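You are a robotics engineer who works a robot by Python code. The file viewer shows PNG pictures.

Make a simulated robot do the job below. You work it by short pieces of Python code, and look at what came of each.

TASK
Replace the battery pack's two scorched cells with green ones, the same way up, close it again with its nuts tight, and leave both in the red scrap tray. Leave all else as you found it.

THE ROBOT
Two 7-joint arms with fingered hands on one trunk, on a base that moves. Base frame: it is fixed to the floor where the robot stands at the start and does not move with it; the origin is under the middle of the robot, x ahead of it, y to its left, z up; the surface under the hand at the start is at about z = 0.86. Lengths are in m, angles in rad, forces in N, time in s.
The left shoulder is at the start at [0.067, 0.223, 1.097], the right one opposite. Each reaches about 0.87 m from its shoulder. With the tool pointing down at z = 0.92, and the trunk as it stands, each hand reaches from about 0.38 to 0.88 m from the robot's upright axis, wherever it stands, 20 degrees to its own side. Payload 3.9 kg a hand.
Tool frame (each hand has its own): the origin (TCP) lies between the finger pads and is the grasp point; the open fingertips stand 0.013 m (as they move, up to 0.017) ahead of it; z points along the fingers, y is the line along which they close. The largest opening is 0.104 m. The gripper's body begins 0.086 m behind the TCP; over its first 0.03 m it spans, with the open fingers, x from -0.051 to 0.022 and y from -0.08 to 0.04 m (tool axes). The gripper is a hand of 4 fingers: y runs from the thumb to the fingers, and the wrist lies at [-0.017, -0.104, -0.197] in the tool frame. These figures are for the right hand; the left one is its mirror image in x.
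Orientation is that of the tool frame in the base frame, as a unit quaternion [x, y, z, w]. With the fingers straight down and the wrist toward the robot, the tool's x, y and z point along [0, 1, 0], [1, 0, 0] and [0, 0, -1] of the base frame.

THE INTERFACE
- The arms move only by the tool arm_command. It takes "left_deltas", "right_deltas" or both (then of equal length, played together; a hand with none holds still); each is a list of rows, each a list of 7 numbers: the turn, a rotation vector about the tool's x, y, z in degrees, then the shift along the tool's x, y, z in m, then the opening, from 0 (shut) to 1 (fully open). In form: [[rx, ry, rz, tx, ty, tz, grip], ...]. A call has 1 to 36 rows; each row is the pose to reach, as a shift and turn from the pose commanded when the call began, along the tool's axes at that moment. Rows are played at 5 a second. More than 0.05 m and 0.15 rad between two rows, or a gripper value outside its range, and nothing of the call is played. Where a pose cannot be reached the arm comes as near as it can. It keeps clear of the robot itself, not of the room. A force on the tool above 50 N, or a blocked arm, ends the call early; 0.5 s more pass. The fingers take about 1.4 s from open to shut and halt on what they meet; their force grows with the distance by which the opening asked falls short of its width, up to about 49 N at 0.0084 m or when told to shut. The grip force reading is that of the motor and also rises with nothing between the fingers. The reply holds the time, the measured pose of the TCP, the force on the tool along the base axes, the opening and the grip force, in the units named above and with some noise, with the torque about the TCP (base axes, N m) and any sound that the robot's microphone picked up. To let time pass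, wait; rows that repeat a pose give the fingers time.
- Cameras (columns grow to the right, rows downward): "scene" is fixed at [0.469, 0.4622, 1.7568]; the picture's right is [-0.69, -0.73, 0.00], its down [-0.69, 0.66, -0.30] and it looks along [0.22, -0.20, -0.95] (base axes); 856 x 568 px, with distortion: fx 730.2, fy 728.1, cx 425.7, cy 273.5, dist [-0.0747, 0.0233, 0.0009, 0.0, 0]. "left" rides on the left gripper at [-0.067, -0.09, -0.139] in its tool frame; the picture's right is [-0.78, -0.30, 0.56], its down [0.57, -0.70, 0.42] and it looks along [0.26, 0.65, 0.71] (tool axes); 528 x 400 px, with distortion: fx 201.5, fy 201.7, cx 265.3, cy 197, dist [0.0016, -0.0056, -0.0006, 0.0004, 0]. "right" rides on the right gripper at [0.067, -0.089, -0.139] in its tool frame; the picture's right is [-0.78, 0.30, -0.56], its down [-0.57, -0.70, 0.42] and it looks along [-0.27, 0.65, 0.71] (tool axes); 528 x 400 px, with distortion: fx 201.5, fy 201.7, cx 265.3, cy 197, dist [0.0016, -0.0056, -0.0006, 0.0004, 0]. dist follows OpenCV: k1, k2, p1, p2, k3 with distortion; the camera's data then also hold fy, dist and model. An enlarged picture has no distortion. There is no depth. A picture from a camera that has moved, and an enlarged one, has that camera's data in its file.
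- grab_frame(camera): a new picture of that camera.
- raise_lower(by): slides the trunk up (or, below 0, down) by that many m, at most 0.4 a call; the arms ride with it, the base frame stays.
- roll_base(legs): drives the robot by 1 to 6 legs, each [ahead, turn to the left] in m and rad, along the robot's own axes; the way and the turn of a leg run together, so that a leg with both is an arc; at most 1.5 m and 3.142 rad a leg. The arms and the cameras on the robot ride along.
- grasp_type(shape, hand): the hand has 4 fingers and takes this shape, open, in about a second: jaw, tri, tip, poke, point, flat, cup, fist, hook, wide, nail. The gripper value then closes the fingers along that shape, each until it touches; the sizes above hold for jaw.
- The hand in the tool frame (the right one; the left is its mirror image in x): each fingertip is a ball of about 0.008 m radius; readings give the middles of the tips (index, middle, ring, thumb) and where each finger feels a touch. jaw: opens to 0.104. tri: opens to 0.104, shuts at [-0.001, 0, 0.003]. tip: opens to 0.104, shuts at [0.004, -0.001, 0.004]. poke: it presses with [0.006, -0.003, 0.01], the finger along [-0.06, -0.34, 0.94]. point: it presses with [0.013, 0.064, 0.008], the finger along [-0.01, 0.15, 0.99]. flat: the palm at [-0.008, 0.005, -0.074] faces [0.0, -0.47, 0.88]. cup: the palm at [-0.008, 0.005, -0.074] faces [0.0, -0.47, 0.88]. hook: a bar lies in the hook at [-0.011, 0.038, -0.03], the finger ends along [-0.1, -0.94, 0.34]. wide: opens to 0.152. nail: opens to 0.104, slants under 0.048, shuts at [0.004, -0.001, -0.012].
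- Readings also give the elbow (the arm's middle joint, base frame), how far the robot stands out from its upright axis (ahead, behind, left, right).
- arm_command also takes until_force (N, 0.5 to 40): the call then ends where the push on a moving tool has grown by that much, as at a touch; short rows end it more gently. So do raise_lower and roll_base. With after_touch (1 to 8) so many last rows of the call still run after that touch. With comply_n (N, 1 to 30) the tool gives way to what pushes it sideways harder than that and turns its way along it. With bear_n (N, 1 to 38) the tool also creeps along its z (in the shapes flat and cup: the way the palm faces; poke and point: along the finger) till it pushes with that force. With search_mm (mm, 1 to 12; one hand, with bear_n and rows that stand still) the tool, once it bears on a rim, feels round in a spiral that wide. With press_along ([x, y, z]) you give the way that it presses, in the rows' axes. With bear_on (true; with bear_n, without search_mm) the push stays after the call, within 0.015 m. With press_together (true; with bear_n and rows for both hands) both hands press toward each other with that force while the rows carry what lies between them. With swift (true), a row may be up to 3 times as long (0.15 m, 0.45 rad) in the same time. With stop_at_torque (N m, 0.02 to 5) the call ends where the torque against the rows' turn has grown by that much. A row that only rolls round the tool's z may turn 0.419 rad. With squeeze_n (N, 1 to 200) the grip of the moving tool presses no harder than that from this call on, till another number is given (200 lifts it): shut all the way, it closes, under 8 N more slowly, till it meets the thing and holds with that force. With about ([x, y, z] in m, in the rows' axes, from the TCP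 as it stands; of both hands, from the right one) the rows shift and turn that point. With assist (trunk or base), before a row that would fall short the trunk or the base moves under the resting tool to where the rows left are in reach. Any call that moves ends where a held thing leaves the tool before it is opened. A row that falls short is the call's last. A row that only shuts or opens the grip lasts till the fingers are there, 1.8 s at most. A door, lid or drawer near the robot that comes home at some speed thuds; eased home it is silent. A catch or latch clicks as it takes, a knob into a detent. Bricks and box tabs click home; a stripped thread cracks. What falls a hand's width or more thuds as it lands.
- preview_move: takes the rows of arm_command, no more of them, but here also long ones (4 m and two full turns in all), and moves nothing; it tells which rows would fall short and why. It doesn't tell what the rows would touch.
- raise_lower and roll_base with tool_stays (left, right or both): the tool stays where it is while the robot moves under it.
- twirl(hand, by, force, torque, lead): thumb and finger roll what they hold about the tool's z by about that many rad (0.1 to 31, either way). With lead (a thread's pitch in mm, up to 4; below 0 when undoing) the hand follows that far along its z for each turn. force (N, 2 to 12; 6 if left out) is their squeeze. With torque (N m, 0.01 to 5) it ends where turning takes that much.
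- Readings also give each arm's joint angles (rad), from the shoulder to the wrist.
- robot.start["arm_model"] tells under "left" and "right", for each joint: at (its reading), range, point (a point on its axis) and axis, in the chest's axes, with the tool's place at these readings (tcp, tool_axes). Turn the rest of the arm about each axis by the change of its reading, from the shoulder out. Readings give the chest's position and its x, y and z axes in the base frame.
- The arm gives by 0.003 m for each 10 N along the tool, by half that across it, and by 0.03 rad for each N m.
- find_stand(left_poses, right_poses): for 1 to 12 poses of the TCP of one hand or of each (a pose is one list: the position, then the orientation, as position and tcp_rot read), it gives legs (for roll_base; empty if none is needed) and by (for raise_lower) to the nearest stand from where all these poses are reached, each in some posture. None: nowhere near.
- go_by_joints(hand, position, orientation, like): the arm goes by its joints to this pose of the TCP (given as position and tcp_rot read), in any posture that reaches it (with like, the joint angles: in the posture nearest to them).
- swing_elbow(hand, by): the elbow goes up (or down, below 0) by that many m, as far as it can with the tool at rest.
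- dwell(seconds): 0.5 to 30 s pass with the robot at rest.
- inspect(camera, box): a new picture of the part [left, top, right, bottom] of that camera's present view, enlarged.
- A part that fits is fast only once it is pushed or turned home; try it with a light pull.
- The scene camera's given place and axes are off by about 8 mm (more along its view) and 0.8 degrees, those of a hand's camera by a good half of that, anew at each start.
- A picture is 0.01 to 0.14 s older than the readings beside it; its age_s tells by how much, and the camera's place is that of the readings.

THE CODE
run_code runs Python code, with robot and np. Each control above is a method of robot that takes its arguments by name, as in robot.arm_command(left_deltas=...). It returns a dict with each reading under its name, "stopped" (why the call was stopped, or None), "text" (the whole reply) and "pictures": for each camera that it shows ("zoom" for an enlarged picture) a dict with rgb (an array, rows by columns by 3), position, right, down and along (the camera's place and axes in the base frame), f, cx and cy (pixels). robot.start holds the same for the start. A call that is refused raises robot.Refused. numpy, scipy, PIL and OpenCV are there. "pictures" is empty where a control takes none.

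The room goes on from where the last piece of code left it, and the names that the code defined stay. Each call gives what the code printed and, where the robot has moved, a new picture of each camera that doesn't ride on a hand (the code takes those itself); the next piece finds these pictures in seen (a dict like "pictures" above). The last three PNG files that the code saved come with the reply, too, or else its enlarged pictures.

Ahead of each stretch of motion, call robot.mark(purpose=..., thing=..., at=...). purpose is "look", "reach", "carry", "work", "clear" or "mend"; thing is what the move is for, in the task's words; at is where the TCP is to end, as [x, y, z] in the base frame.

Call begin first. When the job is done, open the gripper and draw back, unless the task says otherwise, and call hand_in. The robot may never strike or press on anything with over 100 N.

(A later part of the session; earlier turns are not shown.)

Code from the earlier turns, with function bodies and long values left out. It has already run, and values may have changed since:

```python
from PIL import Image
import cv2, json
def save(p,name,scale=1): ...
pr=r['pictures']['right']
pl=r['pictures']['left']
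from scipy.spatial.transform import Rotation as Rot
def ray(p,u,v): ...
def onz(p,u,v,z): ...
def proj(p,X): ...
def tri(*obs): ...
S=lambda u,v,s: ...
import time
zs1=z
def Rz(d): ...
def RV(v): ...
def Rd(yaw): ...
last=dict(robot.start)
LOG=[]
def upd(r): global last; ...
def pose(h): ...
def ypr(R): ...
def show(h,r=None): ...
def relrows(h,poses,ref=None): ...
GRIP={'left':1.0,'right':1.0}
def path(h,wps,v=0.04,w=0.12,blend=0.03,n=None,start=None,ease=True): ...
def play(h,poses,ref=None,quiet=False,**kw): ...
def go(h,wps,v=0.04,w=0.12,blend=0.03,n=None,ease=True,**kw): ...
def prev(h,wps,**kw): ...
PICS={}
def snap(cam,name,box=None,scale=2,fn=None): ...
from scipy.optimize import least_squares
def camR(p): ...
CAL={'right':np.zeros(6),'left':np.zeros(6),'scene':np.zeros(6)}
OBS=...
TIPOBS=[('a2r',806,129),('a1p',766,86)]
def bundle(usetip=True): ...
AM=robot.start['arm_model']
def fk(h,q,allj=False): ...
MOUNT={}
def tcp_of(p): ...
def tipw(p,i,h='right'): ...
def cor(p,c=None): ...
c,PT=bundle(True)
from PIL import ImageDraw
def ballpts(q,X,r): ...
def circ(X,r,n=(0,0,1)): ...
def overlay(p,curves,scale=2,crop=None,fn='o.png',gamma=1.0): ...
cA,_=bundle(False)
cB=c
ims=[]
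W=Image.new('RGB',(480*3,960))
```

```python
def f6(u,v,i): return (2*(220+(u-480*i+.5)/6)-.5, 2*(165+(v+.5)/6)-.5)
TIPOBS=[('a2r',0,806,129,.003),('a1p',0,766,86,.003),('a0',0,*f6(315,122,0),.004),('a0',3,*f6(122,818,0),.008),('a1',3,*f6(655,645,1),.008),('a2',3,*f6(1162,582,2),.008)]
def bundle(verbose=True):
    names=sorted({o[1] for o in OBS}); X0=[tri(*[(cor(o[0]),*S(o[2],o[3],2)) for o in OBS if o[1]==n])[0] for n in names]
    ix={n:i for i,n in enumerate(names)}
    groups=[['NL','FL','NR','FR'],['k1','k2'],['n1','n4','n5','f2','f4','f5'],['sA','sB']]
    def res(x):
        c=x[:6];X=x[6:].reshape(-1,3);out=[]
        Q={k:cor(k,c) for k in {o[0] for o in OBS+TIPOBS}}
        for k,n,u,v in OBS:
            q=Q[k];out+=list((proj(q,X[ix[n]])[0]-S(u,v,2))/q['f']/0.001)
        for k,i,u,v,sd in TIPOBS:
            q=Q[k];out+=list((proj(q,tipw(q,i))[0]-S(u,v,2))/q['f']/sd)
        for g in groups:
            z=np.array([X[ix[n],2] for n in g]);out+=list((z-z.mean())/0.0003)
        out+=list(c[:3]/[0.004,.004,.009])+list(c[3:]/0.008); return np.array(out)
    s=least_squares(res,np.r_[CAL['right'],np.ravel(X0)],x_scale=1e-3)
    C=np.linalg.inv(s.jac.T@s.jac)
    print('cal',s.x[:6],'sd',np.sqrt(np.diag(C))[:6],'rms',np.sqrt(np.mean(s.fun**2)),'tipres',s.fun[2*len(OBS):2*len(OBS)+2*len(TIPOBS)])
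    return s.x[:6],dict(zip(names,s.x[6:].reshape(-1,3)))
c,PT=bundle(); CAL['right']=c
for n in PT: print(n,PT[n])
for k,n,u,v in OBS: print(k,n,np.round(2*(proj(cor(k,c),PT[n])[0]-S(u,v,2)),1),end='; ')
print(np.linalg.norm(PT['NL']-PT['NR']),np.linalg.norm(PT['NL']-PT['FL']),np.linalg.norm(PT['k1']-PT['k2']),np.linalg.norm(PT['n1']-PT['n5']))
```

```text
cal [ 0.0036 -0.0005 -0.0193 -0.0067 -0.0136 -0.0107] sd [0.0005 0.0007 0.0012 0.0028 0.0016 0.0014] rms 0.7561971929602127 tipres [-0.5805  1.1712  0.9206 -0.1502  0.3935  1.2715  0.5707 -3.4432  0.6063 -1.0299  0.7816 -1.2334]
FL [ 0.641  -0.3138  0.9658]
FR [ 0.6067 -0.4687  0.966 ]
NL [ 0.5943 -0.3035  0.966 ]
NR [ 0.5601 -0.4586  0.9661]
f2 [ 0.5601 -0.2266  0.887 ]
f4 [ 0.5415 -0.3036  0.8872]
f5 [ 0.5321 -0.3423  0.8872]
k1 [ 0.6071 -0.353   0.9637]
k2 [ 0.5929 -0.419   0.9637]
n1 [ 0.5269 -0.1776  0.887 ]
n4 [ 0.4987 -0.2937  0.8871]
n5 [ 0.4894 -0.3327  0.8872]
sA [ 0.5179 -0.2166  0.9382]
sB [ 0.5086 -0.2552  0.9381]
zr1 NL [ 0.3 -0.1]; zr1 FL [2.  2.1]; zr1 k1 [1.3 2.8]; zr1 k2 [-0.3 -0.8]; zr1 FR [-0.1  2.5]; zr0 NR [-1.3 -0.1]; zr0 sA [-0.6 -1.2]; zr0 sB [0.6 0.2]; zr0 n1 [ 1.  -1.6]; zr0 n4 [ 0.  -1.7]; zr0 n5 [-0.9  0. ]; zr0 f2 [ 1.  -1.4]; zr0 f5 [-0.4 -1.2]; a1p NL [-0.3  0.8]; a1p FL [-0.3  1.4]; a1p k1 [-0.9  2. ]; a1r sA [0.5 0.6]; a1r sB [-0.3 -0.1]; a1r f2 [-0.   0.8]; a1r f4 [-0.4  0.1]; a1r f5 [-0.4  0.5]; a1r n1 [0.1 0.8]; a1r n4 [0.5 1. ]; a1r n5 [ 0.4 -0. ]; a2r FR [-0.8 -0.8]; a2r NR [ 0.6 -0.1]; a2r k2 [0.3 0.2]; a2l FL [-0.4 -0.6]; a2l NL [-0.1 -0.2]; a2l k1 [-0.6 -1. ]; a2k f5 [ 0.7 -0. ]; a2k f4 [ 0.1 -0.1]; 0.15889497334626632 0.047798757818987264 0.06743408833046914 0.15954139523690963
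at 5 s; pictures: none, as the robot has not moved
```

```python
def T(*o): return tri(*[(cor(k),*S(u,v,2)) for k,u,v in o])
def Z(k,u,v,z): return onz(cor(k),*S(u,v,2),z)
ctr=np.mean([PT[n] for n in('NL','FL','NR','FR')],0); ax=PT['NR']+PT['FR']-PT['NL']-PT['FL']; ax[2]=0; ax/=np.linalg.norm(ax)
PK=dict(c=ctr[:2].copy(),yaw=np.degrees(np.arctan2(ax[1],ax[0]))+90); print(PK)
def W_(a,b,z):  # a: to the right along the pack, b: away from robot
    R=Rz(PK['yaw']);return np.array([*PK['c'],z])+R@np.array([b,-a,0])
def L_(X):
    d=Rz(PK['yaw']).T@(np.array(X)-[*PK['c'],0]);return np.array([-d[1],d[0],d[2]])
for n,o in dict(dot=[('zr1',621,572),('a1p',660,587),('a2l',770,433)],lidcornerN=[('zr1',378,357),('a1p',249,509)],lidcornerL=[('zr1',358,315),('a1p',220,461)],
   basebotN=[('zr1',62,384),('a1p',99,613)],basebotL=[('zr1',50,345),('a1p',73,570)],basetopN=[('zr1',134,361),('a1p',127,586)],postfoot=[('zr1',170,345),('a1p',193,526)],
   handle=[('a1p',765,519),('zr1',718,566),('a2l',858,322)]).items():
    X,e=T(*o);print(n,L_(X),e)
def onvert(k,u,v,X):
    o,d=ray(cor(k),*S(u,v,2)); A=np.stack([d,[0,0,-1]],1); s=np.linalg.lstsq(A,np.array([X[0],X[1],0])-o,rcond=None)[0]; return s[1],np.linalg.norm(A@s-(np.array([X[0],X[1],0])-o))
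for n,(u,v) in dict(a=(450,585),b=(617,572),c=(540,477),d=(535,660)).items(): print(np.linalg.norm(Z('a2r',u,v,PT['NR'][2])-PT['NR']),end=' ')
Xc=T(('zr1',62,384),('a1p',99,613))[0]
print()
for n,(u,v) in dict(lidtop=(378,357),lidedge=(360,361),lidbot=(352,362),holdtop=(342,364),holdmid=(322,366),holdbot=(305,367),basetop=(134,361),baseedge=(120,378),basemid=(76,382),basebot=(62,384)).items(): print(n,onvert('zr1',u,v,Xc))
overlay('zr1',[],scale=8,crop=(10,110,270,230),gamma=0.55);
```

```text
{'c': array([ 0.6005, -0.3862]), 'yaw': np.float64(-12.458043559883322)}
dot [-0.0176 -0.0336  0.9546] [0.0005, 0.001, 0.0006]
lidcornerN [-0.0879 -0.0373  0.9514] [0.0, 0.0]
lidcornerL [-0.0931 -0.0311  0.9494] [0.0006, 0.0006]
basebotN [-0.0877 -0.0384  0.8718] [0.0002, 0.0002]
basebotL [-0.0937 -0.0324  0.8713] [0.0008, 0.0008]
basetopN [-0.0897 -0.037   0.8932] [0.001, 0.001]
postfoot [-0.0798 -0.0245  0.8911] [0.0001, 0.0001]
handle [-0.0051 -0.0229  0.9658] [0.0004, 0.0004, 0.0004]
0.013159797181715348 0.012165682610462891 0.012534885443238292 0.012072262105355681 
lidtop (np.float64(0.9517785230419401), np.float64(0.0010252584237423177))
lidedge (np.float64(0.9476262166942784), np.float64(0.0005386820211937659))
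lidbot (np.float64(0.9458031651535893), np.float64(0.00045524787321682376))
holdtop (np.float64(0.9434695922801501), np.float64(0.0002195940242017512))
holdmid (np.float64(0.9388519819053311), np.float64(9.381658579124624e-05))
holdbot (np.float64(0.9349052513960294), np.float64(0.00010902989590582816))
basetop (np.float64(0.892812663108617), np.float64(0.003327999998804557))
baseedge (np.float64(0.8881767642282612), np.float64(0.00026666369642133086))
basemid (np.float64(0.8758656991565195), np.float64(3.859707469073416e-05))
basebot (np.float64(0.8718120753955921), np.float64(0.0001782355017501782))
at 5 s; pictures: none, as the robot has not moved
```

View /workdir/runs/start0/o.png

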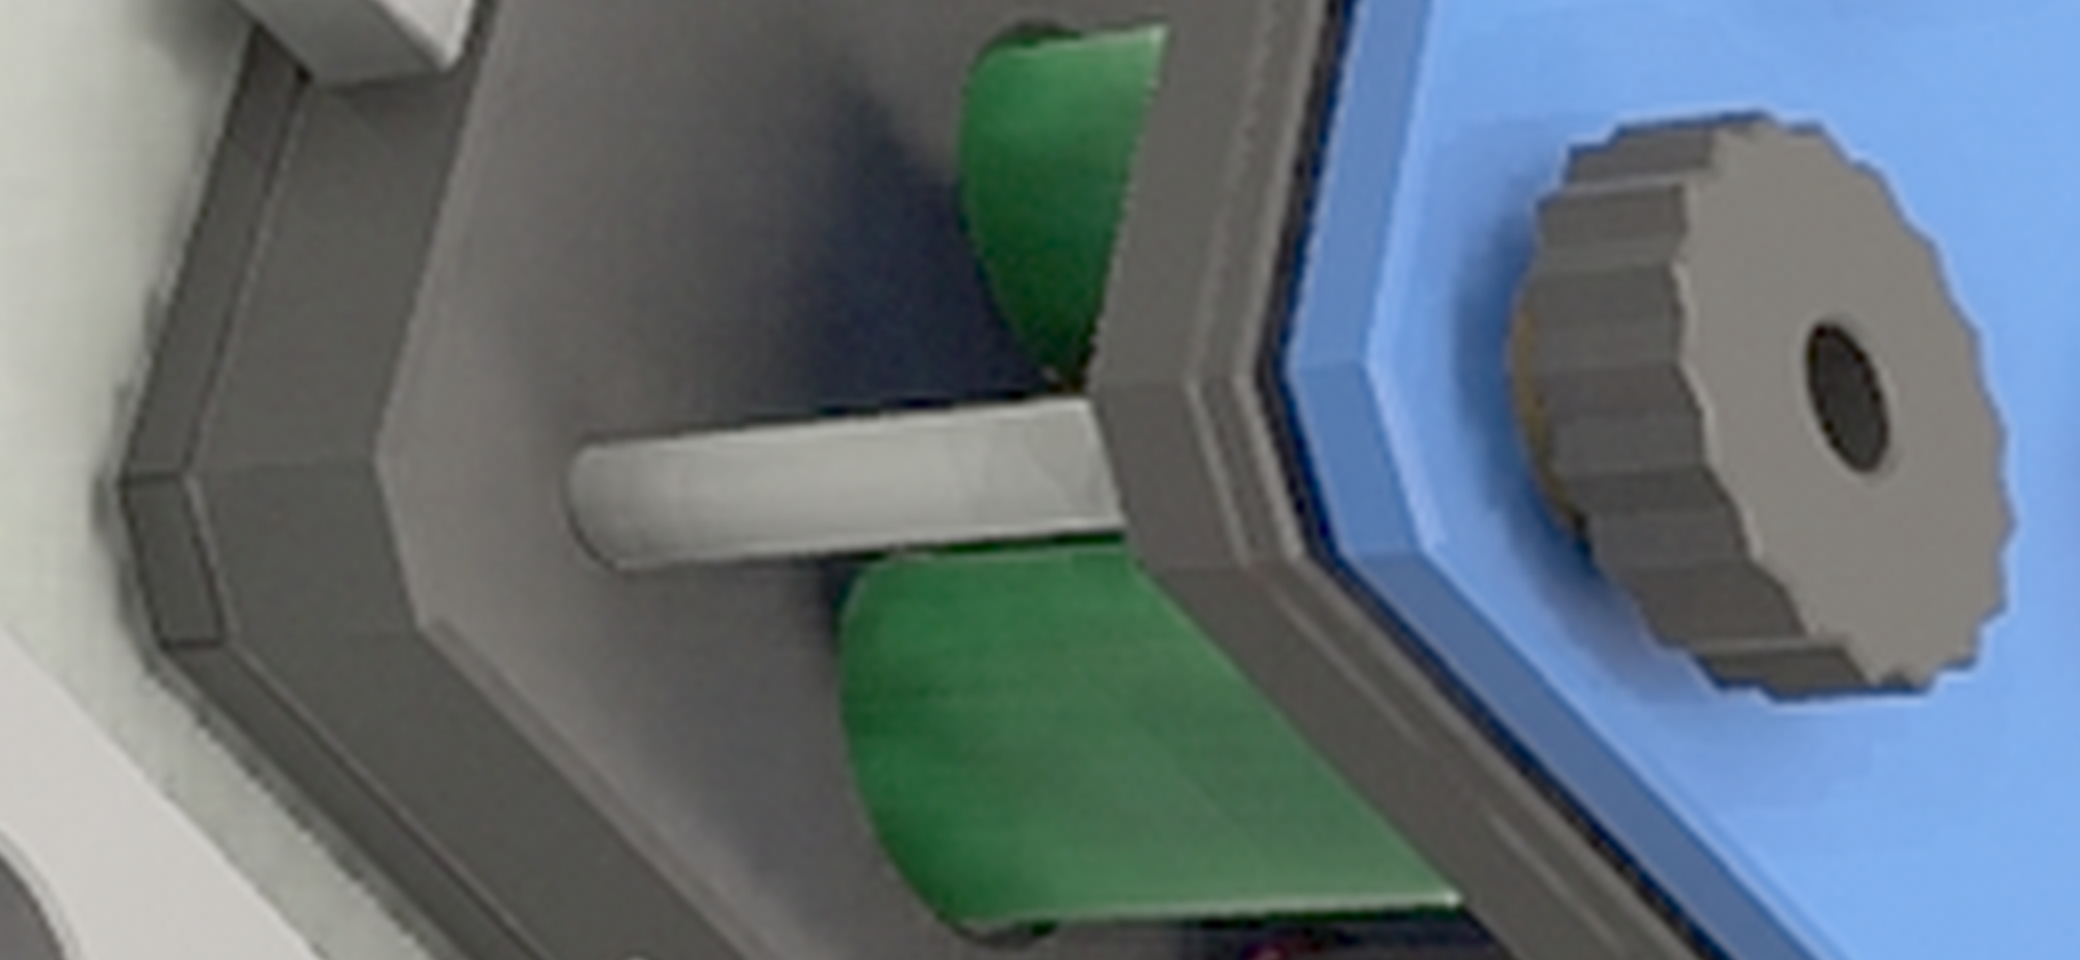

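```python
def cur(h):
    p=dict(robot.grab_frame(camera=h)['pictures'][h]);p['cam']=h
    for i in range(6):
        time.sleep(0.1); q=dict(robot.grab_frame(camera=h)['pictures'][h]);q['cam']=h
        d=np.linalg.norm(q['position']-p['position']);p=q
        if d<0.00015:break
    return tcp_of(p)
def pose(h): return cur(h)
def where(h): P,R=cur(h); print(h,'settled',P,np.round(ypr(R),2)); return P,R
YN=-58
PIN=np.array([0.0037,-0.0003,0.0033])
def tcp_for(X,R,pin=PIN): return np.array(X)-R@pin
X=PT['FR'].copy(); X[2]=0.9805
robot.mark(purpose='reach',thing='far right nut',at=list(map(float,tcp_for([*X[:2],0.96],Rd(YN)))))
go('right',[(tcp_for(X+[0,0,0.012],Rd(YN)),Rd(YN),0.42),(tcp_for(X,Rd(YN)),Rd(YN),0.42)],v=0.025,blend=0.01)
where('right')
snap('right','a3',[175,180,307,280]);snap('right','a3l',[0,215,180,351])
for k in('a3','a3l'):
    q=cor(k);overlay(k,[(q,circ(PT[n],r),'red') for n in('FR','NR','FL','NL') for r in(0.0125,0.0035) if (PT[n]-q['position'])@q['along']>0.03]+[(q,circ(PT[n],0.007),'red') for n in('k1','k2')],fn=k+'.png')
```

```text
t=6.3 right p=[ 0.6054 -0.4692  0.9839] ypr=[-58.31  -0.08  -0.14] F=[-1.2, 0.7, 0.2] T=[-0.03, -0.03, -0.01] w=0.0426 gf=0.0 stop=None
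right settled [ 0.6048 -0.4712  0.9851] [-58.17  -0.27  -0.25]
at 6 s; pictures: scene, a3.png, a3l.png
```

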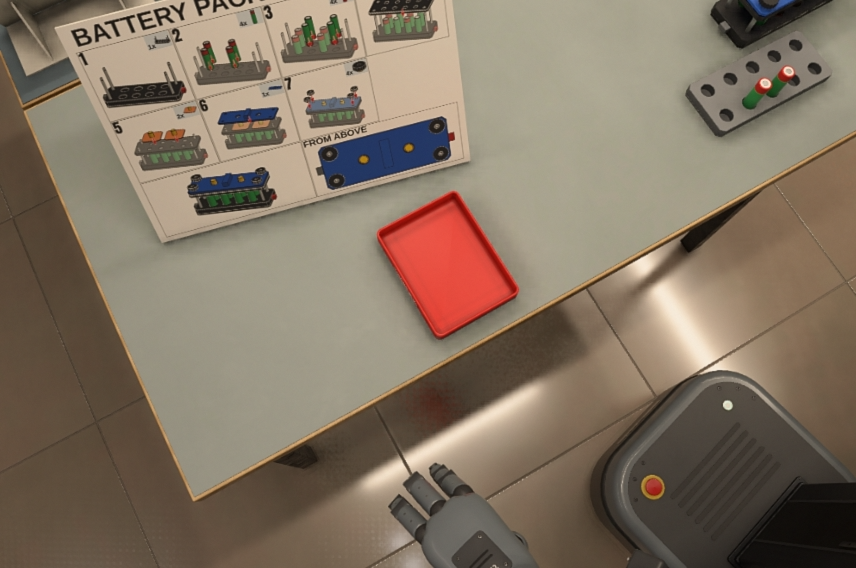

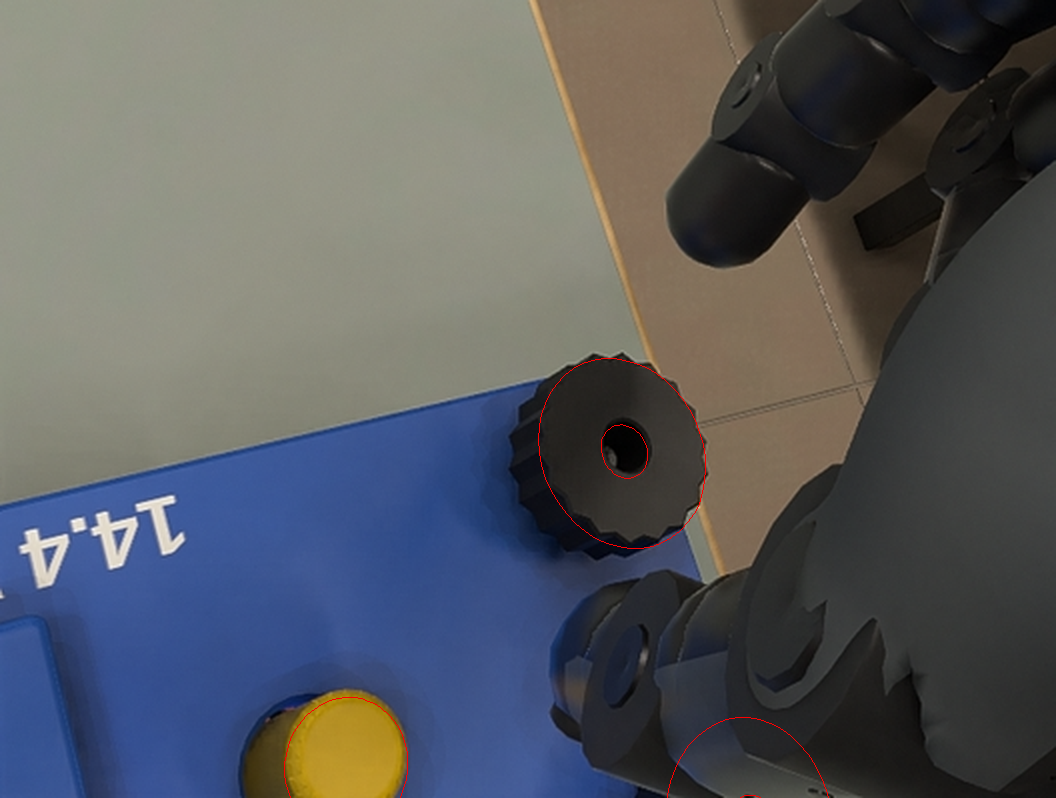

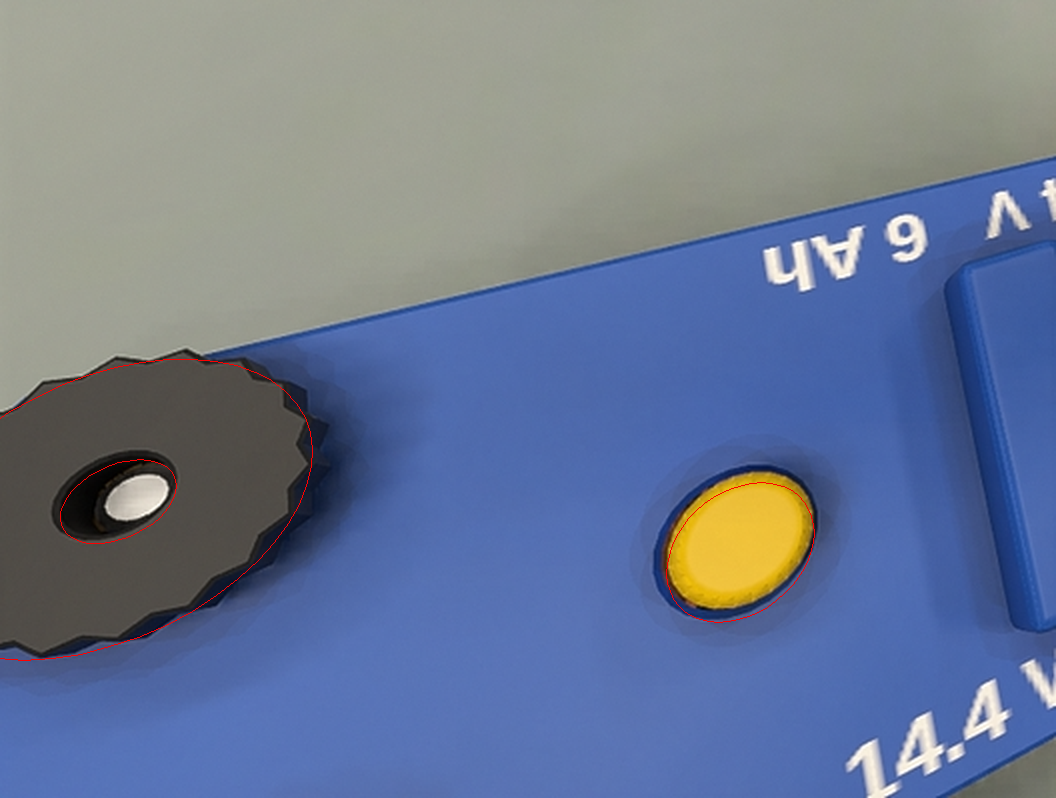

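```python
r=upd(robot.dwell(seconds=0.5)); show('right'); P,R=where('right')
print(last['right_fingertips'],last['right_joint angles'],last['chest position'],last['chest axes'])
Pf,Rf=fk('right',last['right_joint angles']);print(Pf+last['chest position'],ypr(Rf))
print(LOG[-2]['right_joint angles'])
print(r['text'][-600:])
```

```text
t=6.8 right p=[ 0.6057 -0.4692  0.9836] ypr=[-58.31  -0.08  -0.14] F=[0.4, 0.0, -0.4] T=[0.01, 0.02, -0.03] w=0.0426 gf=0.0 stop=None
right settled [ 0.6052 -0.4712  0.9848] [-58.16  -0.29  -0.23]
[[0.0087, 0.0273, 0.0054], [-0.0114, -0.003, -0.0438], [-0.0304, -0.0068, -0.0544], [-0.0003, -0.0292, 0.0022]] [1.194, 1.531, -0.988, 1.438, -2.033, 1.491, -1.939] [0.0015, -0.001, 1.0976] [[1.0, 0.0, -0.0001], [0.0, 1.0, 0.0001], [0.0001, -0.0001, 1.0]]
[ 0.6066 -0.4709  0.985 ] [-58.2993  -0.1172  -0.1637]
[1.194, 1.532, -0.988, 1.438, -2.033, 1.492, -1.941]
ight_wrist_torque: [0.01, 0.02, -0.03]
right_gripper_width: 0.0426
right_gripper_force: 0.0
right_shape: tip
right_fingertips: [[0.0087, 0.0273, 0.0054], [-0.0114, -0.003, -0.0438], [-0.0304, -0.0068, -0.0544], [-0.0003, -0.0292, 0.0022]]
right_joint angles: [1.194, 1.531, -0.988, 1.438, -2.033, 1.491, -1.939]
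right_elbow: [0.2066, -0.4824, 1.1602]
trunk travel left (down, up): [-0.55, 0.39]
robot x, y, heading: [0.0012, 0.0007, -0.005]
stands out: [0.651, 0.237, 0.554, 0.545]
chest position: [0.0015, -0.001, 1.0976]
chest axes: [[1.0, 0.0, -0.0001], [0.0, 1.0, 0.0001], [0.0001, -0.0001, 1.0]]
at 7 s; pictures: scene
```

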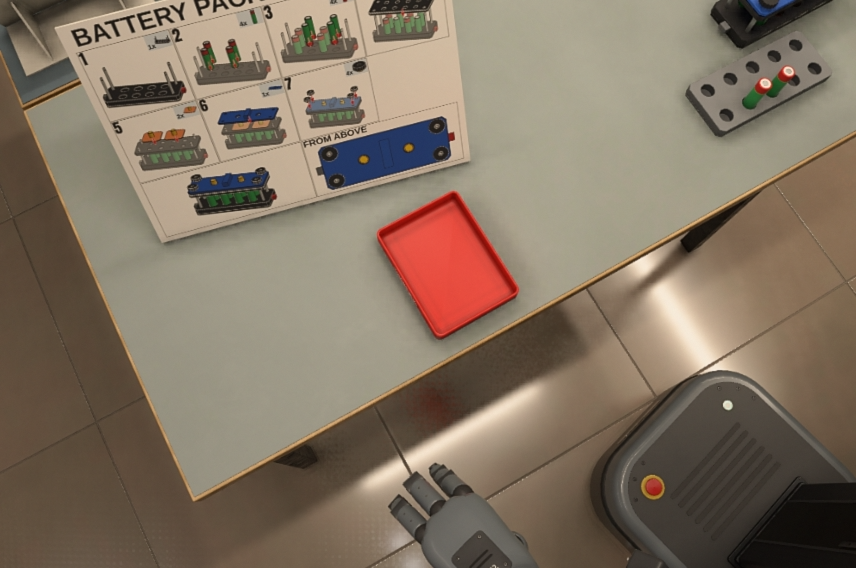

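```python
OBS+=[('a3','FR',626,446),('a3','k2',346,753),('a3l','FL',115,496),('a3l','k1',740,541)]
print('H1'); c1,P1=bundle()
keep={k:dict(v) for k,v in PICS.items()}
for k,p in PICS.items():
    st=p['state'];R=Rot.from_quat(st['right_tcp_rot']).as_matrix();t,M=MOUNT['right']
    Rf=fk('right',st['right_joint angles'])[1]
    p['position']=np.array(st['right_position'])+R@t; p['right'],p['down'],p['along']=(R@M).T
print('H2'); c2,P2=bundle()
for k in keep: PICS[k]=keep[k]
for P in (P1,P2):
    print(P['FR'],P['NL'],P['n1'],np.linalg.norm(P['NL']-P['NR']),np.linalg.norm(P['NL']-P['FL']),np.linalg.norm(P['k1']-P['k2']),np.linalg.norm(P['n1']-P['n5']))
```

```text
H1
cal [ 0.0032  0.0001 -0.0201 -0.0018 -0.013  -0.0081] sd [0.0004 0.0005 0.0011 0.002  0.001  0.0009] rms 1.022661763675574 tipres [-0.0472  1.8098  1.3953  0.5398  0.6572  1.8727  1.0421 -3.4243  0.9977 -0.9568  1.1362 -1.1371]
H2
cal [ 0.0021  0.0013 -0.0119 -0.0004 -0.0057  0.0024] sd [0.0004 0.0005 0.0011 0.002  0.0009 0.0009] rms 0.9048009030416346 tipres [-0.7803  1.1045  0.6391 -0.6324  0.0498  0.3811  0.7508 -0.6092  0.8203  0.775   1.0197  0.1687]
[ 0.6077 -0.4691  0.9654] [ 0.595  -0.3029  0.9656] [ 0.5279 -0.1768  0.8861] 0.1593317964023962 0.04806071352042711 0.06805663274421368 0.15988230223357436
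[ 0.6088 -0.4729  0.9587] [ 0.5977 -0.3061  0.9591] [ 0.5323 -0.1793  0.8793] 0.16039641013855982 0.048289204496316955 0.0681562760268275 0.15963691463261928
at 7 s; pictures: none, as the robot has not moved
```

```python
def stpose(st,h):
    R=Rot.from_quat(st[h+'_tcp_rot']); Rf=Rot.from_matrix(np.array(st['chest axes']).T@fk(h,st[h+'_joint angles'])[1])
    d=(Rf*R.inv()).as_rotvec()
    if np.linalg.norm(d)<0.004: R=Rot.from_rotvec(d*0.4)*R
    return np.array(st[h+'_position'],float),R.as_matrix()
def pose(h): return stpose(last,h)
def repose(p):
    h=p['cam']
    if h=='scene': return p
    p.setdefault('given',(p['position'],p['right'],p['down'],p['along']))
    P,R=stpose(p['state'],h);t,M=MOUNT[h];p['position']=P+R@t;p['right'],p['down'],p['along']=(R@M).T; return p
for k in PICS: repose(PICS[k])
_snap=snap
def snap(cam,name,box=None,scale=2,fn=None): return repose(_snap(cam,name,box,scale,fn))
VIEW=lambda k:PICS[k]['state']['time_s'] if PICS[k]['state']['time_s']>1 else 0
def cor(p,c=None,d=None):
    if isinstance(p,str): p=PICS[p]
    c=CAL[p.get('cam','scene')] if c is None else c
    M=camR(p); q=dict(p); q['raw']=p; q['position']=p['position']+M@c[:3]; M2=M@Rot.from_rotvec(c[3:]).as_matrix()
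    if d is not None: q['position']=q['position']+d[:3]; M2=Rot.from_rotvec(d[3:]).as_matrix()@M2
    q['right'],q['down'],q['along']=M2.T; return q
def bundle(extra=None):
    names=sorted({o[1] for o in OBS}); X0=[tri(*[(cor(o[0]),*S(o[2],o[3],2)) for o in OBS if o[1]==n])[0] for n in names]
    ix={n:i for i,n in enumerate(names)}; views=sorted({VIEW(o[0]) for o in OBS}); nv=len(views)
    groups=[['NL','FL','NR','FR'],['k1','k2'],['n1','n4','n5','f2','f4','f5'],['sA','sB']]
    def res(x):
        c=x[:6];D=x[6:6+6*nv].reshape(-1,6);X=x[6+6*nv:].reshape(-1,3);out=[]
        Q={k:cor(k,c,D[views.index(VIEW(k))]) for k in {o[0] for o in OBS}}
        for k,n,u,v in OBS:
            q=Q[k];out+=list((proj(q,X[ix[n]])[0]-S(u,v,2))/q['f']/0.0008)
        for k,i,u,v,sd in TIPOBS:
            q=cor(k,c);out+=list((proj(q,tipw(q,i))[0]-S(u,v,2))/q['f']/sd)
        for g in groups:
            z=np.array([X[ix[n],2] for n in g]);out+=list((z-z.mean())/0.0003)
        if extra: out+=extra({n:X[ix[n]] for n in names})
        out+=list(c[:3]/[0.004,.004,.009])+list(c[3:]/0.008)+list((D/[4e-4,4e-4,4e-4,1e-3,1e-3,1e-3]).ravel()); return np.array(out)
    s=least_squares(res,np.r_[CAL['right'],np.zeros(6*nv),np.ravel(X0)],x_scale=1e-3)
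    C=np.linalg.inv(s.jac.T@s.jac)
    print('cal',s.x[:6],'sd',np.sqrt(np.diag(C))[:6],'rms',np.sqrt(np.mean(s.fun**2)));print(s.x[6:6+6*nv].reshape(-1,6))
    return s.x[:6],dict(zip(names,s.x[6+6*nv:].reshape(-1,3)))
c,PT=bundle();CAL['right']=c
for n in PT: print(n,PT[n])
print(np.linalg.norm(PT['NL']-PT['NR']),np.linalg.norm(PT['NL']-PT['FL']),np.linalg.norm(PT['k1']-PT['k2']),np.linalg.norm(PT['n1']-PT['n5']))
def setpk():
    ctr=np.mean([PT[n] for n in('NL','FL','NR','FR')],0); ax=PT['NR']+PT['FR']-PT['NL']-PT['FL']
    PK.update(c=ctr[:2].copy(),yaw=float(np.degrees(np.arctan2(ax[1],ax[0]))+90)); print(PK)
setpk()
```

```text
cal [ 0.0025  0.0004 -0.0105 -0.0059 -0.0069 -0.0016] sd [0.0005 0.0006 0.0016 0.0027 0.0023 0.0025] rms 0.602156005236276
[[-0.      0.0001 -0.0001  0.0005 -0.0001 -0.001 ]
 [-0.     -0.0001  0.0001 -0.0003  0.0004  0.0006]
 [ 0.0003 -0.0001 -0.0007  0.     -0.0004 -0.    ]
 [-0.0003  0.0001  0.0008  0.      0.0003  0.0005]]
FL [ 0.6442 -0.3179  0.9586]
FR [ 0.6083 -0.4734  0.9586]
NL [ 0.5975 -0.3071  0.9586]
NR [ 0.5618 -0.4628  0.9585]
f2 [ 0.5642 -0.2298  0.8791]
f4 [ 0.5447 -0.3069  0.8791]
f5 [ 0.535  -0.3457  0.8792]
k1 [ 0.6102 -0.357   0.9559]
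k2 [ 0.5954 -0.4233  0.9559]
n1 [ 0.5314 -0.1804  0.8791]
n4 [ 0.5021 -0.2964  0.8791]
n5 [ 0.4925 -0.3352  0.8793]
sA [ 0.5218 -0.2194  0.9306]
sB [ 0.5122 -0.2579  0.9304]
0.15982001590558526 0.04791409837530285 0.06796228927048252 0.1596231601367881
{'c': array([ 0.603 , -0.3903]), 'yaw': -12.950791244854187}
at 7 s; pictures: none, as the robot has not moved
```

```python
R=Rd(YN); Xg=tcp_for(PT['FR'],R)
go('right',[([*Xg[:2],0.972],R,0.40),([*Xg[:2],0.950],R,0.40)],v=0.004,blend=0.004,ease=False,until_force=2.0)
print(last['text'][:200]); print(last['right_fingertips'],[ (k,v) for k,v in last.items() if 'touch' in k or 'feel' in k])
snap('right','a4',[200,180,332,280]);q=cor('a4');overlay('a4',[(q,circ(PT['FR'],r),'red') for r in(0.0125,0.0035)],fn='a4.png',gamma=0.7);
```

```text
t=9.1 right p=[ 0.6058 -0.4749  0.9556] ypr=[-57.73   0.05   0.25] F=[-0.7, 1.0, 10.4] T=[0.37, 0.17, 0.03] w=0.0423 gf=0.1 stop=None
time_s: 9.1
left_position: [0.4021, 0.4534, 1.0322]
left_tcp_rot: [0.707, 0.707, -0.001, 0.001]
left_ft_force: [0.6, 0.2, -0.2]
left_wrist_torque: [-0.02, -0.01, -0.02]
left_gripper_width: 0.1034
left
[[0.0092, 0.0284, 0.0038], [-0.0114, -0.003, -0.0438], [-0.0304, -0.0068, -0.0544], [-0.0002, -0.0297, 0.0025]] []
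at 9 s; pictures: scene, a4.png
```

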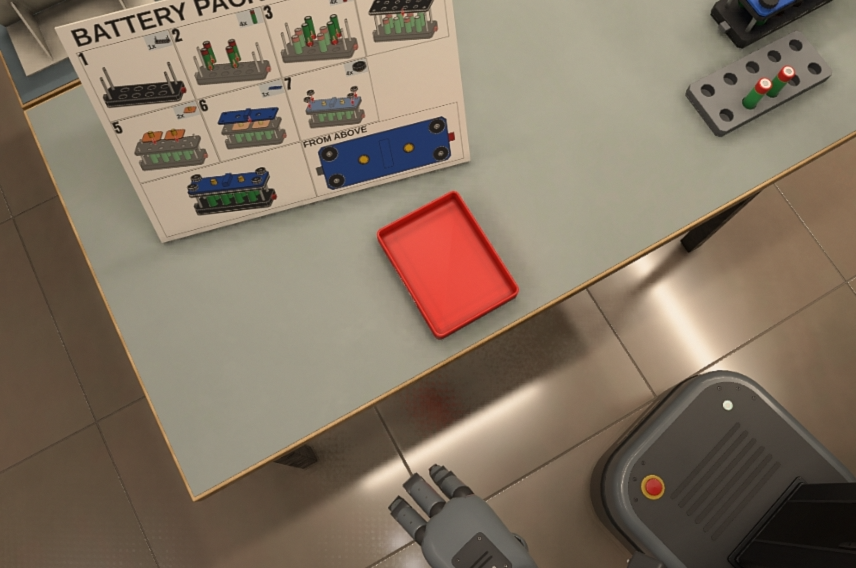

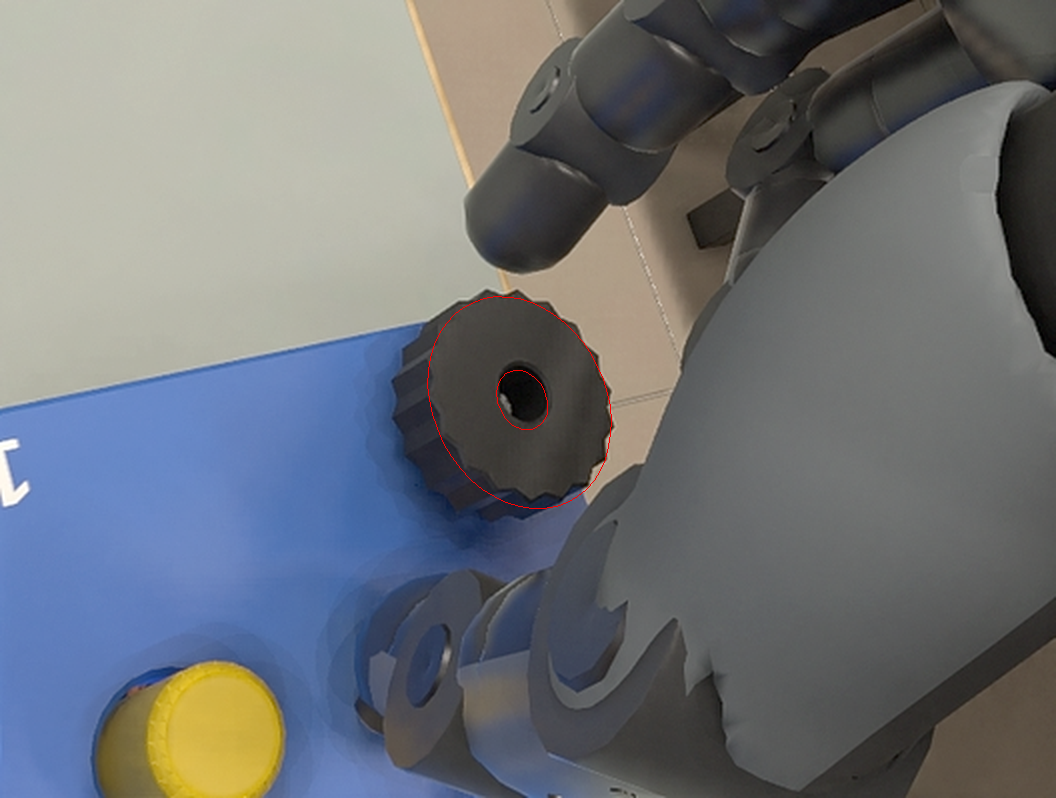

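```python
CMD={}
def play(h,poses,ref=None,quiet=False,**kw):
    r=upd(robot.arm_command(**{h+'_deltas':relrows(h,poses,ref)},**kw)); GRIP[h]=poses[-1][2]; CMD[h]=(np.array(poses[-1][0]),poses[-1][1])
    if not quiet: show(h); extra(r)
    return r
def extra(r):
    skip=('time_s','left_','right_','trunk travel','robot x','stands out','chest ')
    L=[l for l in r['text'].split('\n') if l and (not l.startswith(skip) or 'touch' in l or 'feel' in l or 'mean' in l)]
    if L: print('   >>',' | '.join(L))
def go(h,wps,v=0.04,w=0.12,blend=0.03,n=None,ease=True,ref=None,hold=0,**kw):
    ps=path(h,wps,v,w,blend,n,start=ref,ease=ease); ps+=[ps[-1]]*hold
    return play(h,ps,ref=ref,**kw)
def twirl(h='right',**kw):
    r=upd(robot.twirl(hand=h,**kw)); show(h); extra(r); GRIP[h]=r[h+'_gripper_width']/0.104; print('   tips',r[h+'_fingertips'][0],r[h+'_fingertips'][3]); return r
go('right',[([*Xg[:2],0.9572],R,0.31)],n=2,ref=(np.array([*Xg[:2],0.950]),R))
robot.mark(purpose='work',thing='far right nut',at=[*map(float,Xg[:2]),0.965])
r=twirl(by=-1.6,force=8,lead=-1.25)
snap('right','a5',[200,180,332,280]);q=cor('a5');overlay('a5',[(q,circ(PT['FR'],r),'red') for r in(0.0125,0.0035)]+[(q,circ(PT['k2'],0.007),'red')],fn='a5.png',gamma=0.7);
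```

```text
t=10.0 right p=[ 0.6044 -0.4764  0.957 ] ypr=[-57.84   0.     0.  ] F=[0.1, 0.2, 0.4] T=[0.0, -0.02, -0.02] w=0.0271 gf=0.0 stop=None
   >> right joints allow a turn about the tool's z of: [1.571, -0.698]
t=35.5 right p=[ 0.6059 -0.4747  0.9596] ypr=[-87.25  -0.56  -0.36] F=[0.6, -0.4, 0.9] T=[0.03, 0.0, 0.0] w=0.0433 gf=0.1 stop=None
   >> left_mean force: [-0.02, 0.03, -0.14] | right_mean force: [0.16, 0.29, 0.15] | fingers rolled: -1.606 | strokes: 3
   tips [0.009, 0.0277, 0.0043] [-0.0006, -0.0301, 0.0028]
at 36 s; pictures: scene, a5.png
```

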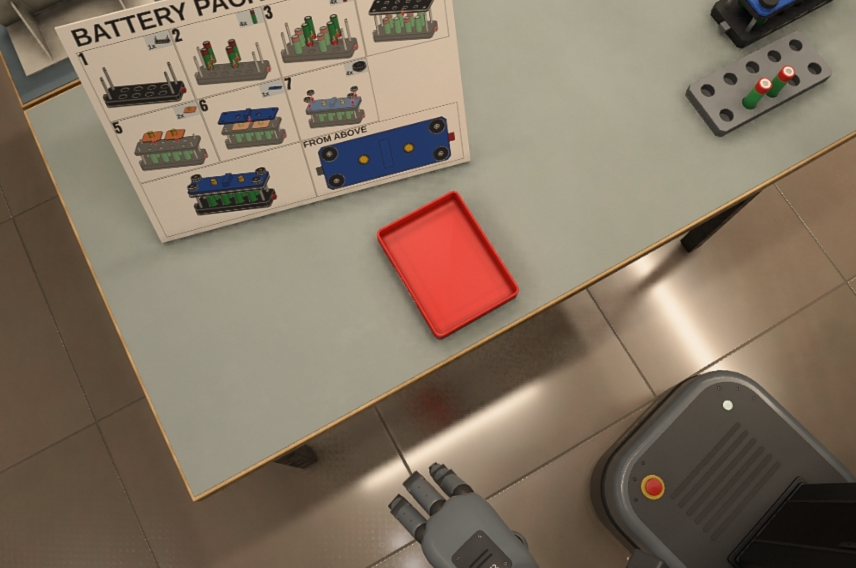

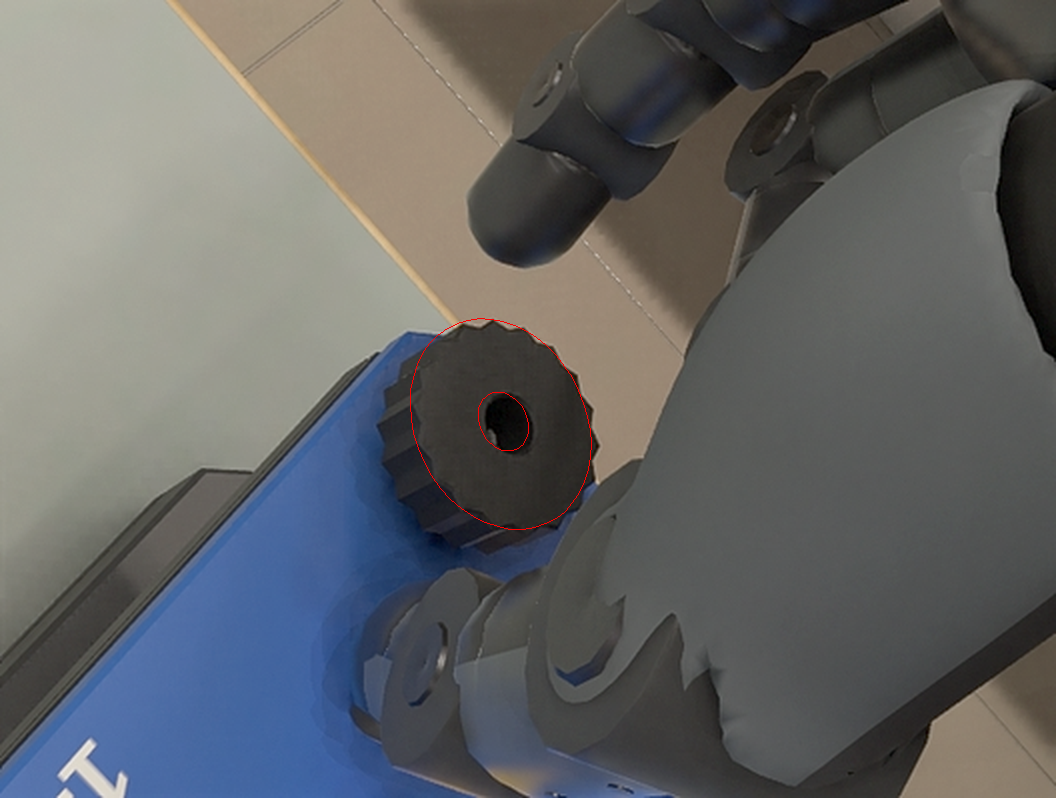

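```python
def scz(box=[690,0,833,95]):
    p=dict(robot.inspect(camera='scene',box=box)['pictures']['zoom']);p['cam']='scene';return p
def gray(p): return cv2.cvtColor(np.asarray(p['rgb']).astype(np.uint8),cv2.COLOR_RGB2GRAY).astype(np.float32)
def track(pa,pb,box,m=40):
    a=gray(pa);b=gray(pb);l,t,r,bt=box
    L=max(0,l-m);Tt=max(0,t-m);res=cv2.matchTemplate(b[Tt:bt+m,L:r+m],a[t:bt,l:r],cv2.TM_CCOEFF_NORMED)
    _,mx,_,(x,y)=cv2.minMaxLoc(res)
    def sub(v): d=v[0]-2*v[1]+v[2]; return 0 if d==0 else 0.5*(v[0]-v[2])/d
    dx=sub(res[y,x-1:x+2]) if 0<x<res.shape[1]-1 else 0; dy=sub(res[y-1:y+2,x]) if 0<y<res.shape[0]-1 else 0
    return np.array([L+x+dx-l,Tt+y+dy-t]),mx
def packmove(p=None):
    p=p or scz(); out=[]
    for nm,box,z in (('tab',(160,125,255,225),0.88),('corner',(255,235,350,305),0.872),('label',(615,55,710,120),0.875)):
        d,mx=track(zs1,p,box);u=np.array([(box[0]+box[2])/2,(box[1]+box[3])/2])
        D=onz(p,*(u+d),z)-onz(zs1,*u,z);out.append((onz(zs1,*u,z),D));print('  pack',nm,np.round(D[:2]*1000,2),'mm',round(mx,2),end=';')
    print();return p,out
p,_=packmove(); save(p,'z1.png',1.3)
snap('right','a5w')
print(last['text'])
```

```text
  pack tab [ 0.   -0.05] mm 1.0;  pack corner [-0.04 -0.05] mm 1.0;  pack label [-0.13 -0.01] mm 0.99;
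time_s: 35.5
left_position: [0.4037, 0.4526, 1.0328]
left_tcp_rot: [0.707, 0.707, -0.001, 0.001]
left_ft_force: [-0.3, 0.5, -0.4]
left_mean force: [-0.02, 0.03, -0.14]
left_wrist_torque: [0.01, -0.05, -0.03]
left_gripper_width: 0.1034
left_gripper_force: 0.0
left_shape: jaw
left_fingertips: [[-0.0119, 0.0588, 0.0031], [0.0109, 0.0602, 0.0043], [0.0352, 0.0594, -0.0005], [-0.0008, -0.0598, 0.0008]]
left_joint angles: [-0.127, 1.038, 0.81, 2.314, 1.293, -1.791, 0.304]
left_elbow: [0.0645, 0.4804, 0.9692]
right_position: [0.6059, -0.4747, 0.9596]
right_tcp_rot: [1.0, 0.024, -0.003, 0.005]
right_ft_force: [0.6, -0.4, 0.9]
right_mean force: [0.16, 0.29, 0.15]
right_wrist_torque: [0.03, 0.0, 0.0]
right_gripper_width: 0.0433
right_gripper_force: 0.1
right_shape: tip
right_fingertips: [[0.009, 0.0277, 0.0043], [-0.0111, -0.0031, -0.0466], [-0.0304, -0.0068, -0.0544], [-0.0006, -0.0301, 0.0028]]
right_joint angles: [1.225, 1.34, -1.0, 1.262, -2.183, 1.784, -1.545]
right_elbow: [0.2524, -0.4566, 1.1374]
trunk travel left (down, up): [-0.55, 0.39]
robot x, y, heading: [0.0012, 0.0007, -0.005]
stands out: [0.686, 0.237, 0.555, 0.529]
chest position: [-0.0, -0.0003, 1.0976]
chest axes: [[1.0, 0.0, -0.0001], [0.0, 1.0, 0.0], [0.0001, 0.0, 1.0]]
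fingers rolled: -1.606
strokes: 3
at 36 s; pictures: z1.png, a5w.png
```

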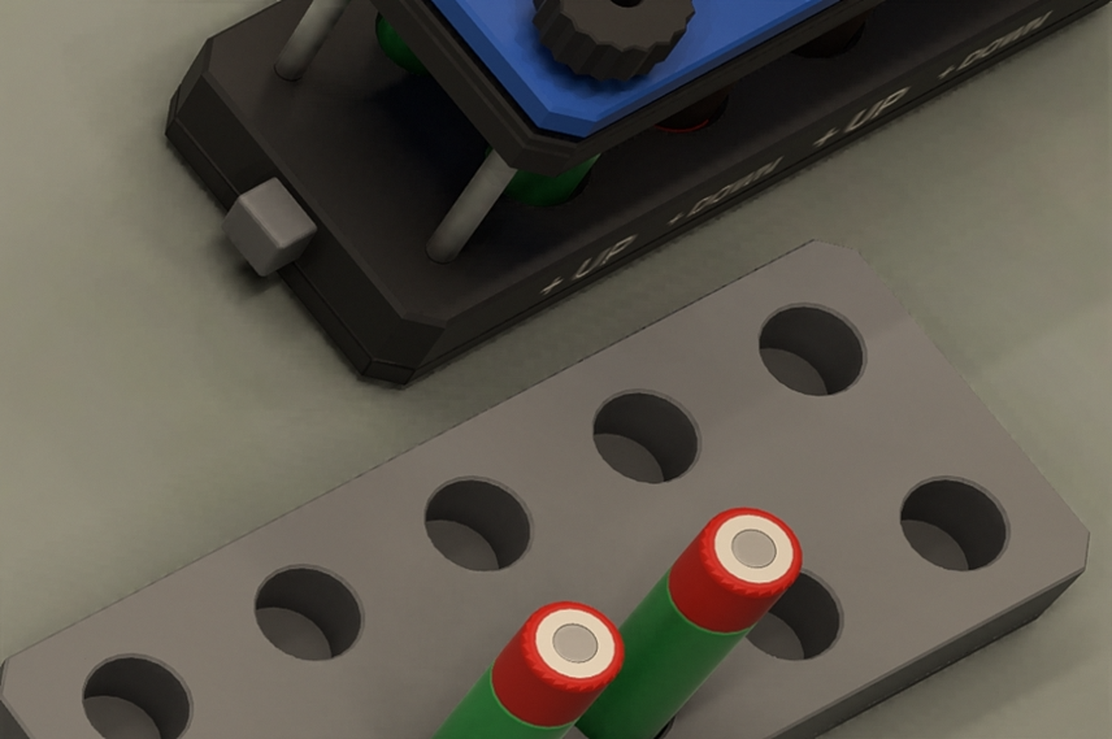

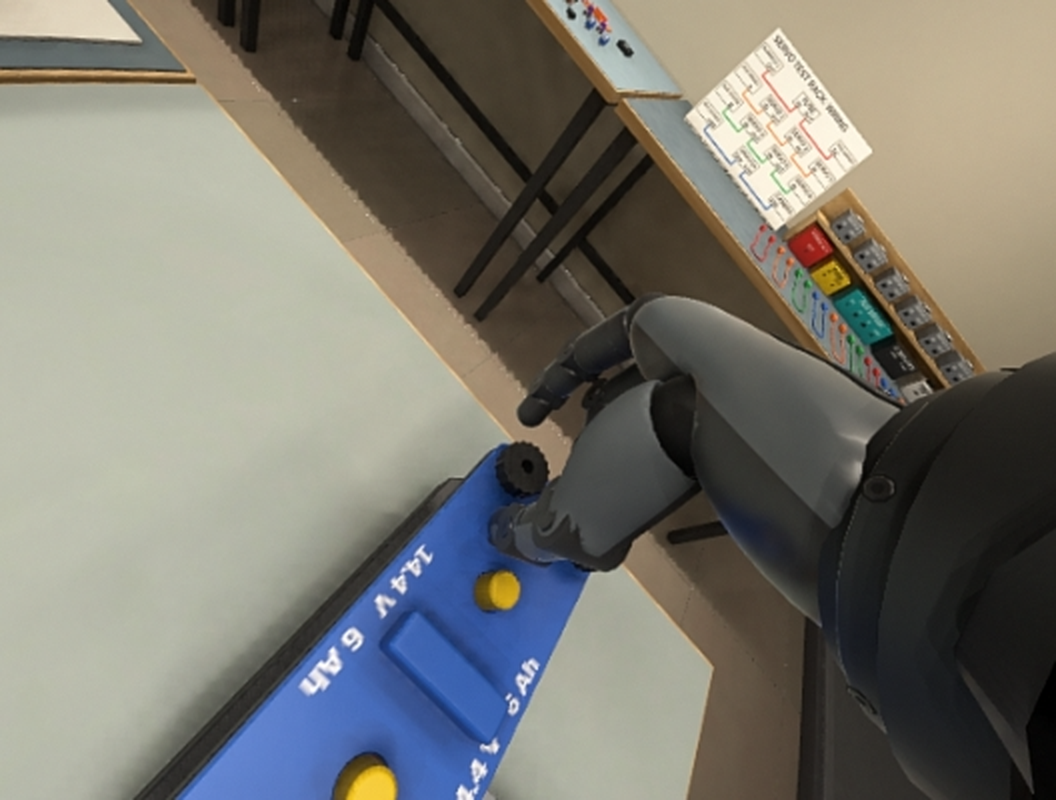

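```python
import re
def reach_txt(h,ps,ref=None):
    t=robot.preview_move(**{h+'_deltas':relrows(h,ps,ref)})['text']; return t.split('\n')[0][:330]
for n in ('FR','NR','FL','NL'):
    X=PT[n]-[0,0,0.004]
    for sgn,ys in ((1,np.arange(-87,40,5)),(-1,np.arange(-87,-190,-5))):
        ps=[(tcp_for(X,Rd(y)),Rd(y),0.3) for y in ys]
        t=reach_txt('right',ps); m=re.search(r'row (\d+)',t)
        print(n,sgn,ys[int(m.group(1))-1] if m else 'all',t[t.find('('):][:150])
```

```text
FR 1 -2 (row 18: joint 7 at its end (1 is at the shoulder); short by 0.002 m and 0.105 rad; another posture of the arm reaches the last pose; with assist the 
FR -1 -162 (row 16: joint 3, 6 at its end (1 is at the shoulder); short by 0.003 m and 0.122 rad; no clear posture reaches the last pose from here; it does with 
NR 1 -2 (row 18: joint 7 at its end (1 is at the shoulder); short by 0.001 m and 0.087 rad; another posture of the arm reaches the last pose; with assist the 
NR -1 -187 (row 21: joint 3, 6 at its end (1 is at the shoulder); short by 0.004 m and 0.105 rad; another posture of the arm reaches the last pose; with assist t
FL 1 13 (row 21: joint 7 at its end (1 is at the shoulder); short by 0.001 m and 0.07 rad; another posture of the arm reaches the last pose; with assist the r
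FL -1 -152 (row 14: joint 3, 6 at its end (1 is at the shoulder); short by 0.002 m and 0.087 rad; no clear posture reaches the last pose from here; it does with 
NL 1 18 (row 22: joint 7 at its end (1 is at the shoulder); short by 0.001 m and 0.087 rad; another posture of the arm reaches the last pose; with assist the 
NL -1 all h
at 36 s; pictures: scene
```

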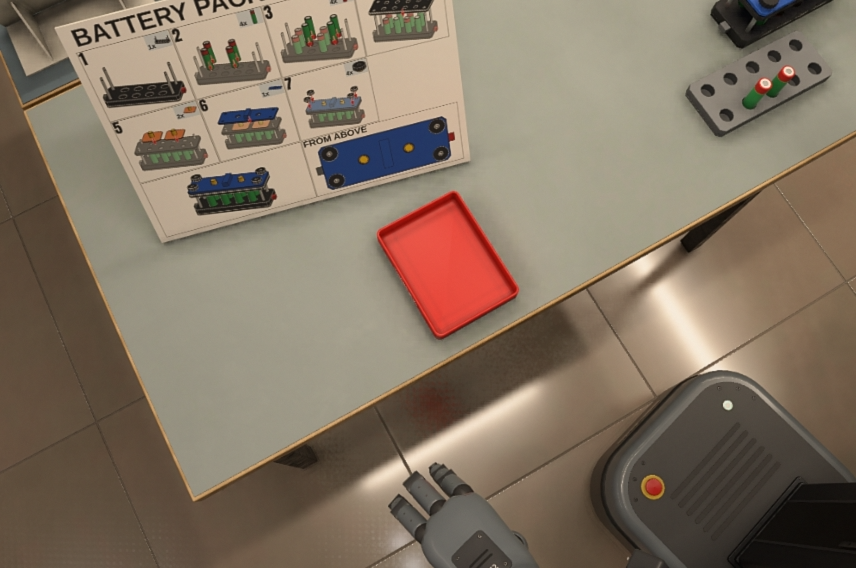

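```python
def arc(X,y0,y1,g0,g1,dz=0,step=8.0,pin=None,ease=True):
    pin=PIN if pin is None else pin
    n=max(1,int(np.ceil(abs(y1-y0)/step*(1.2 if ease else 1)))); s=np.arange(1,n+1)/n
    if ease and n>3:
        a=1/6;vm=1/(1-a); s=np.where(s<a,vm*s*s/(2*a),np.where(s>1-a,1-vm*(1-s)**2/(2*a),vm*(s-a/2)))
    return [(tcp_for(np.array(X)+[0,0,dz*t],Rd(y0+(y1-y0)*t),pin),Rd(y0+(y1-y0)*t),g0+(g1-g0)*t) for t in s]
X=PT['FR']-[0,0,0.0047]
P,R=pose('right'); y0=ypr(R)[0]
ps=arc(X+[0,0,0.002],y0,-140,GRIP['right'],0.33,dz=-0.002)
play('right',ps+[ps[-1]])
P,R=pose('right'); print('pinch-nut',P+R@PIN-X)
snap('right','a6',[200,180,332,280]);q=cor('a6');overlay('a6',[(q,circ(PT['FR'],r),'red') for r in(0.0125,0.0035)]+[(q,circ(PT['k2'],0.007),'red')],fn='a6.png',gamma=0.7);
Pg=tcp_for(X,Rd(-140))
play('right',[(Pg,Rd(-140),0.0)]*3,squeeze_n=8)
print(last['right_fingertips'],last.get('right_mean force'))
snap('right','a7',[200,180,332,280]);q=cor('a7');overlay('a7',[(q,circ(PT['FR'],r),'red') for r in(0.0125,0.0035)]+[(q,circ(PT['k2'],0.007),'red')],fn='a7.png',gamma=0.7);
packmove();
```

```text
t=37.6 right p=[ 0.6062 -0.4724  0.957 ] ypr=[-140.31    0.36   -0.04] F=[-0.4, 0.5, 0.3] T=[0.02, 0.01, 0.01] w=0.0334 gf=0.2 stop=None
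   >> right joints allow a turn about the tool's z of: [0.0, -2.269]
pinch-nut [ 0.0005 -0.0017 -0.0002]
t=39.4 right p=[ 0.605  -0.47    0.9571] ypr=[-139.65   -0.21    0.1 ] F=[4.2, -1.4, 15.5] T=[-0.17, -0.24, -0.02] w=0.0102 gf=7.6 stop=None
   >> left_mean force: [-0.09, -0.19, 0.02] | right_mean force: [0.51, -0.48, 2.46] | right joints allow a turn about the tool's z of: [0.175, -2.269]
[[0.0078, 0.0138, 0.0035], [-0.0111, -0.0034, -0.0495], [-0.0305, -0.0068, -0.0573], [-0.001, -0.0152, 0.0035]] [0.51, -0.48, 2.46]
  pack tab [ 0.   -0.05] mm 1.0;  pack corner [-0.01 -0.01] mm 1.0;  pack label [-0.14 -0.01] mm 0.99;
at 40 s; pictures: scene, a6.png, a7.png
```

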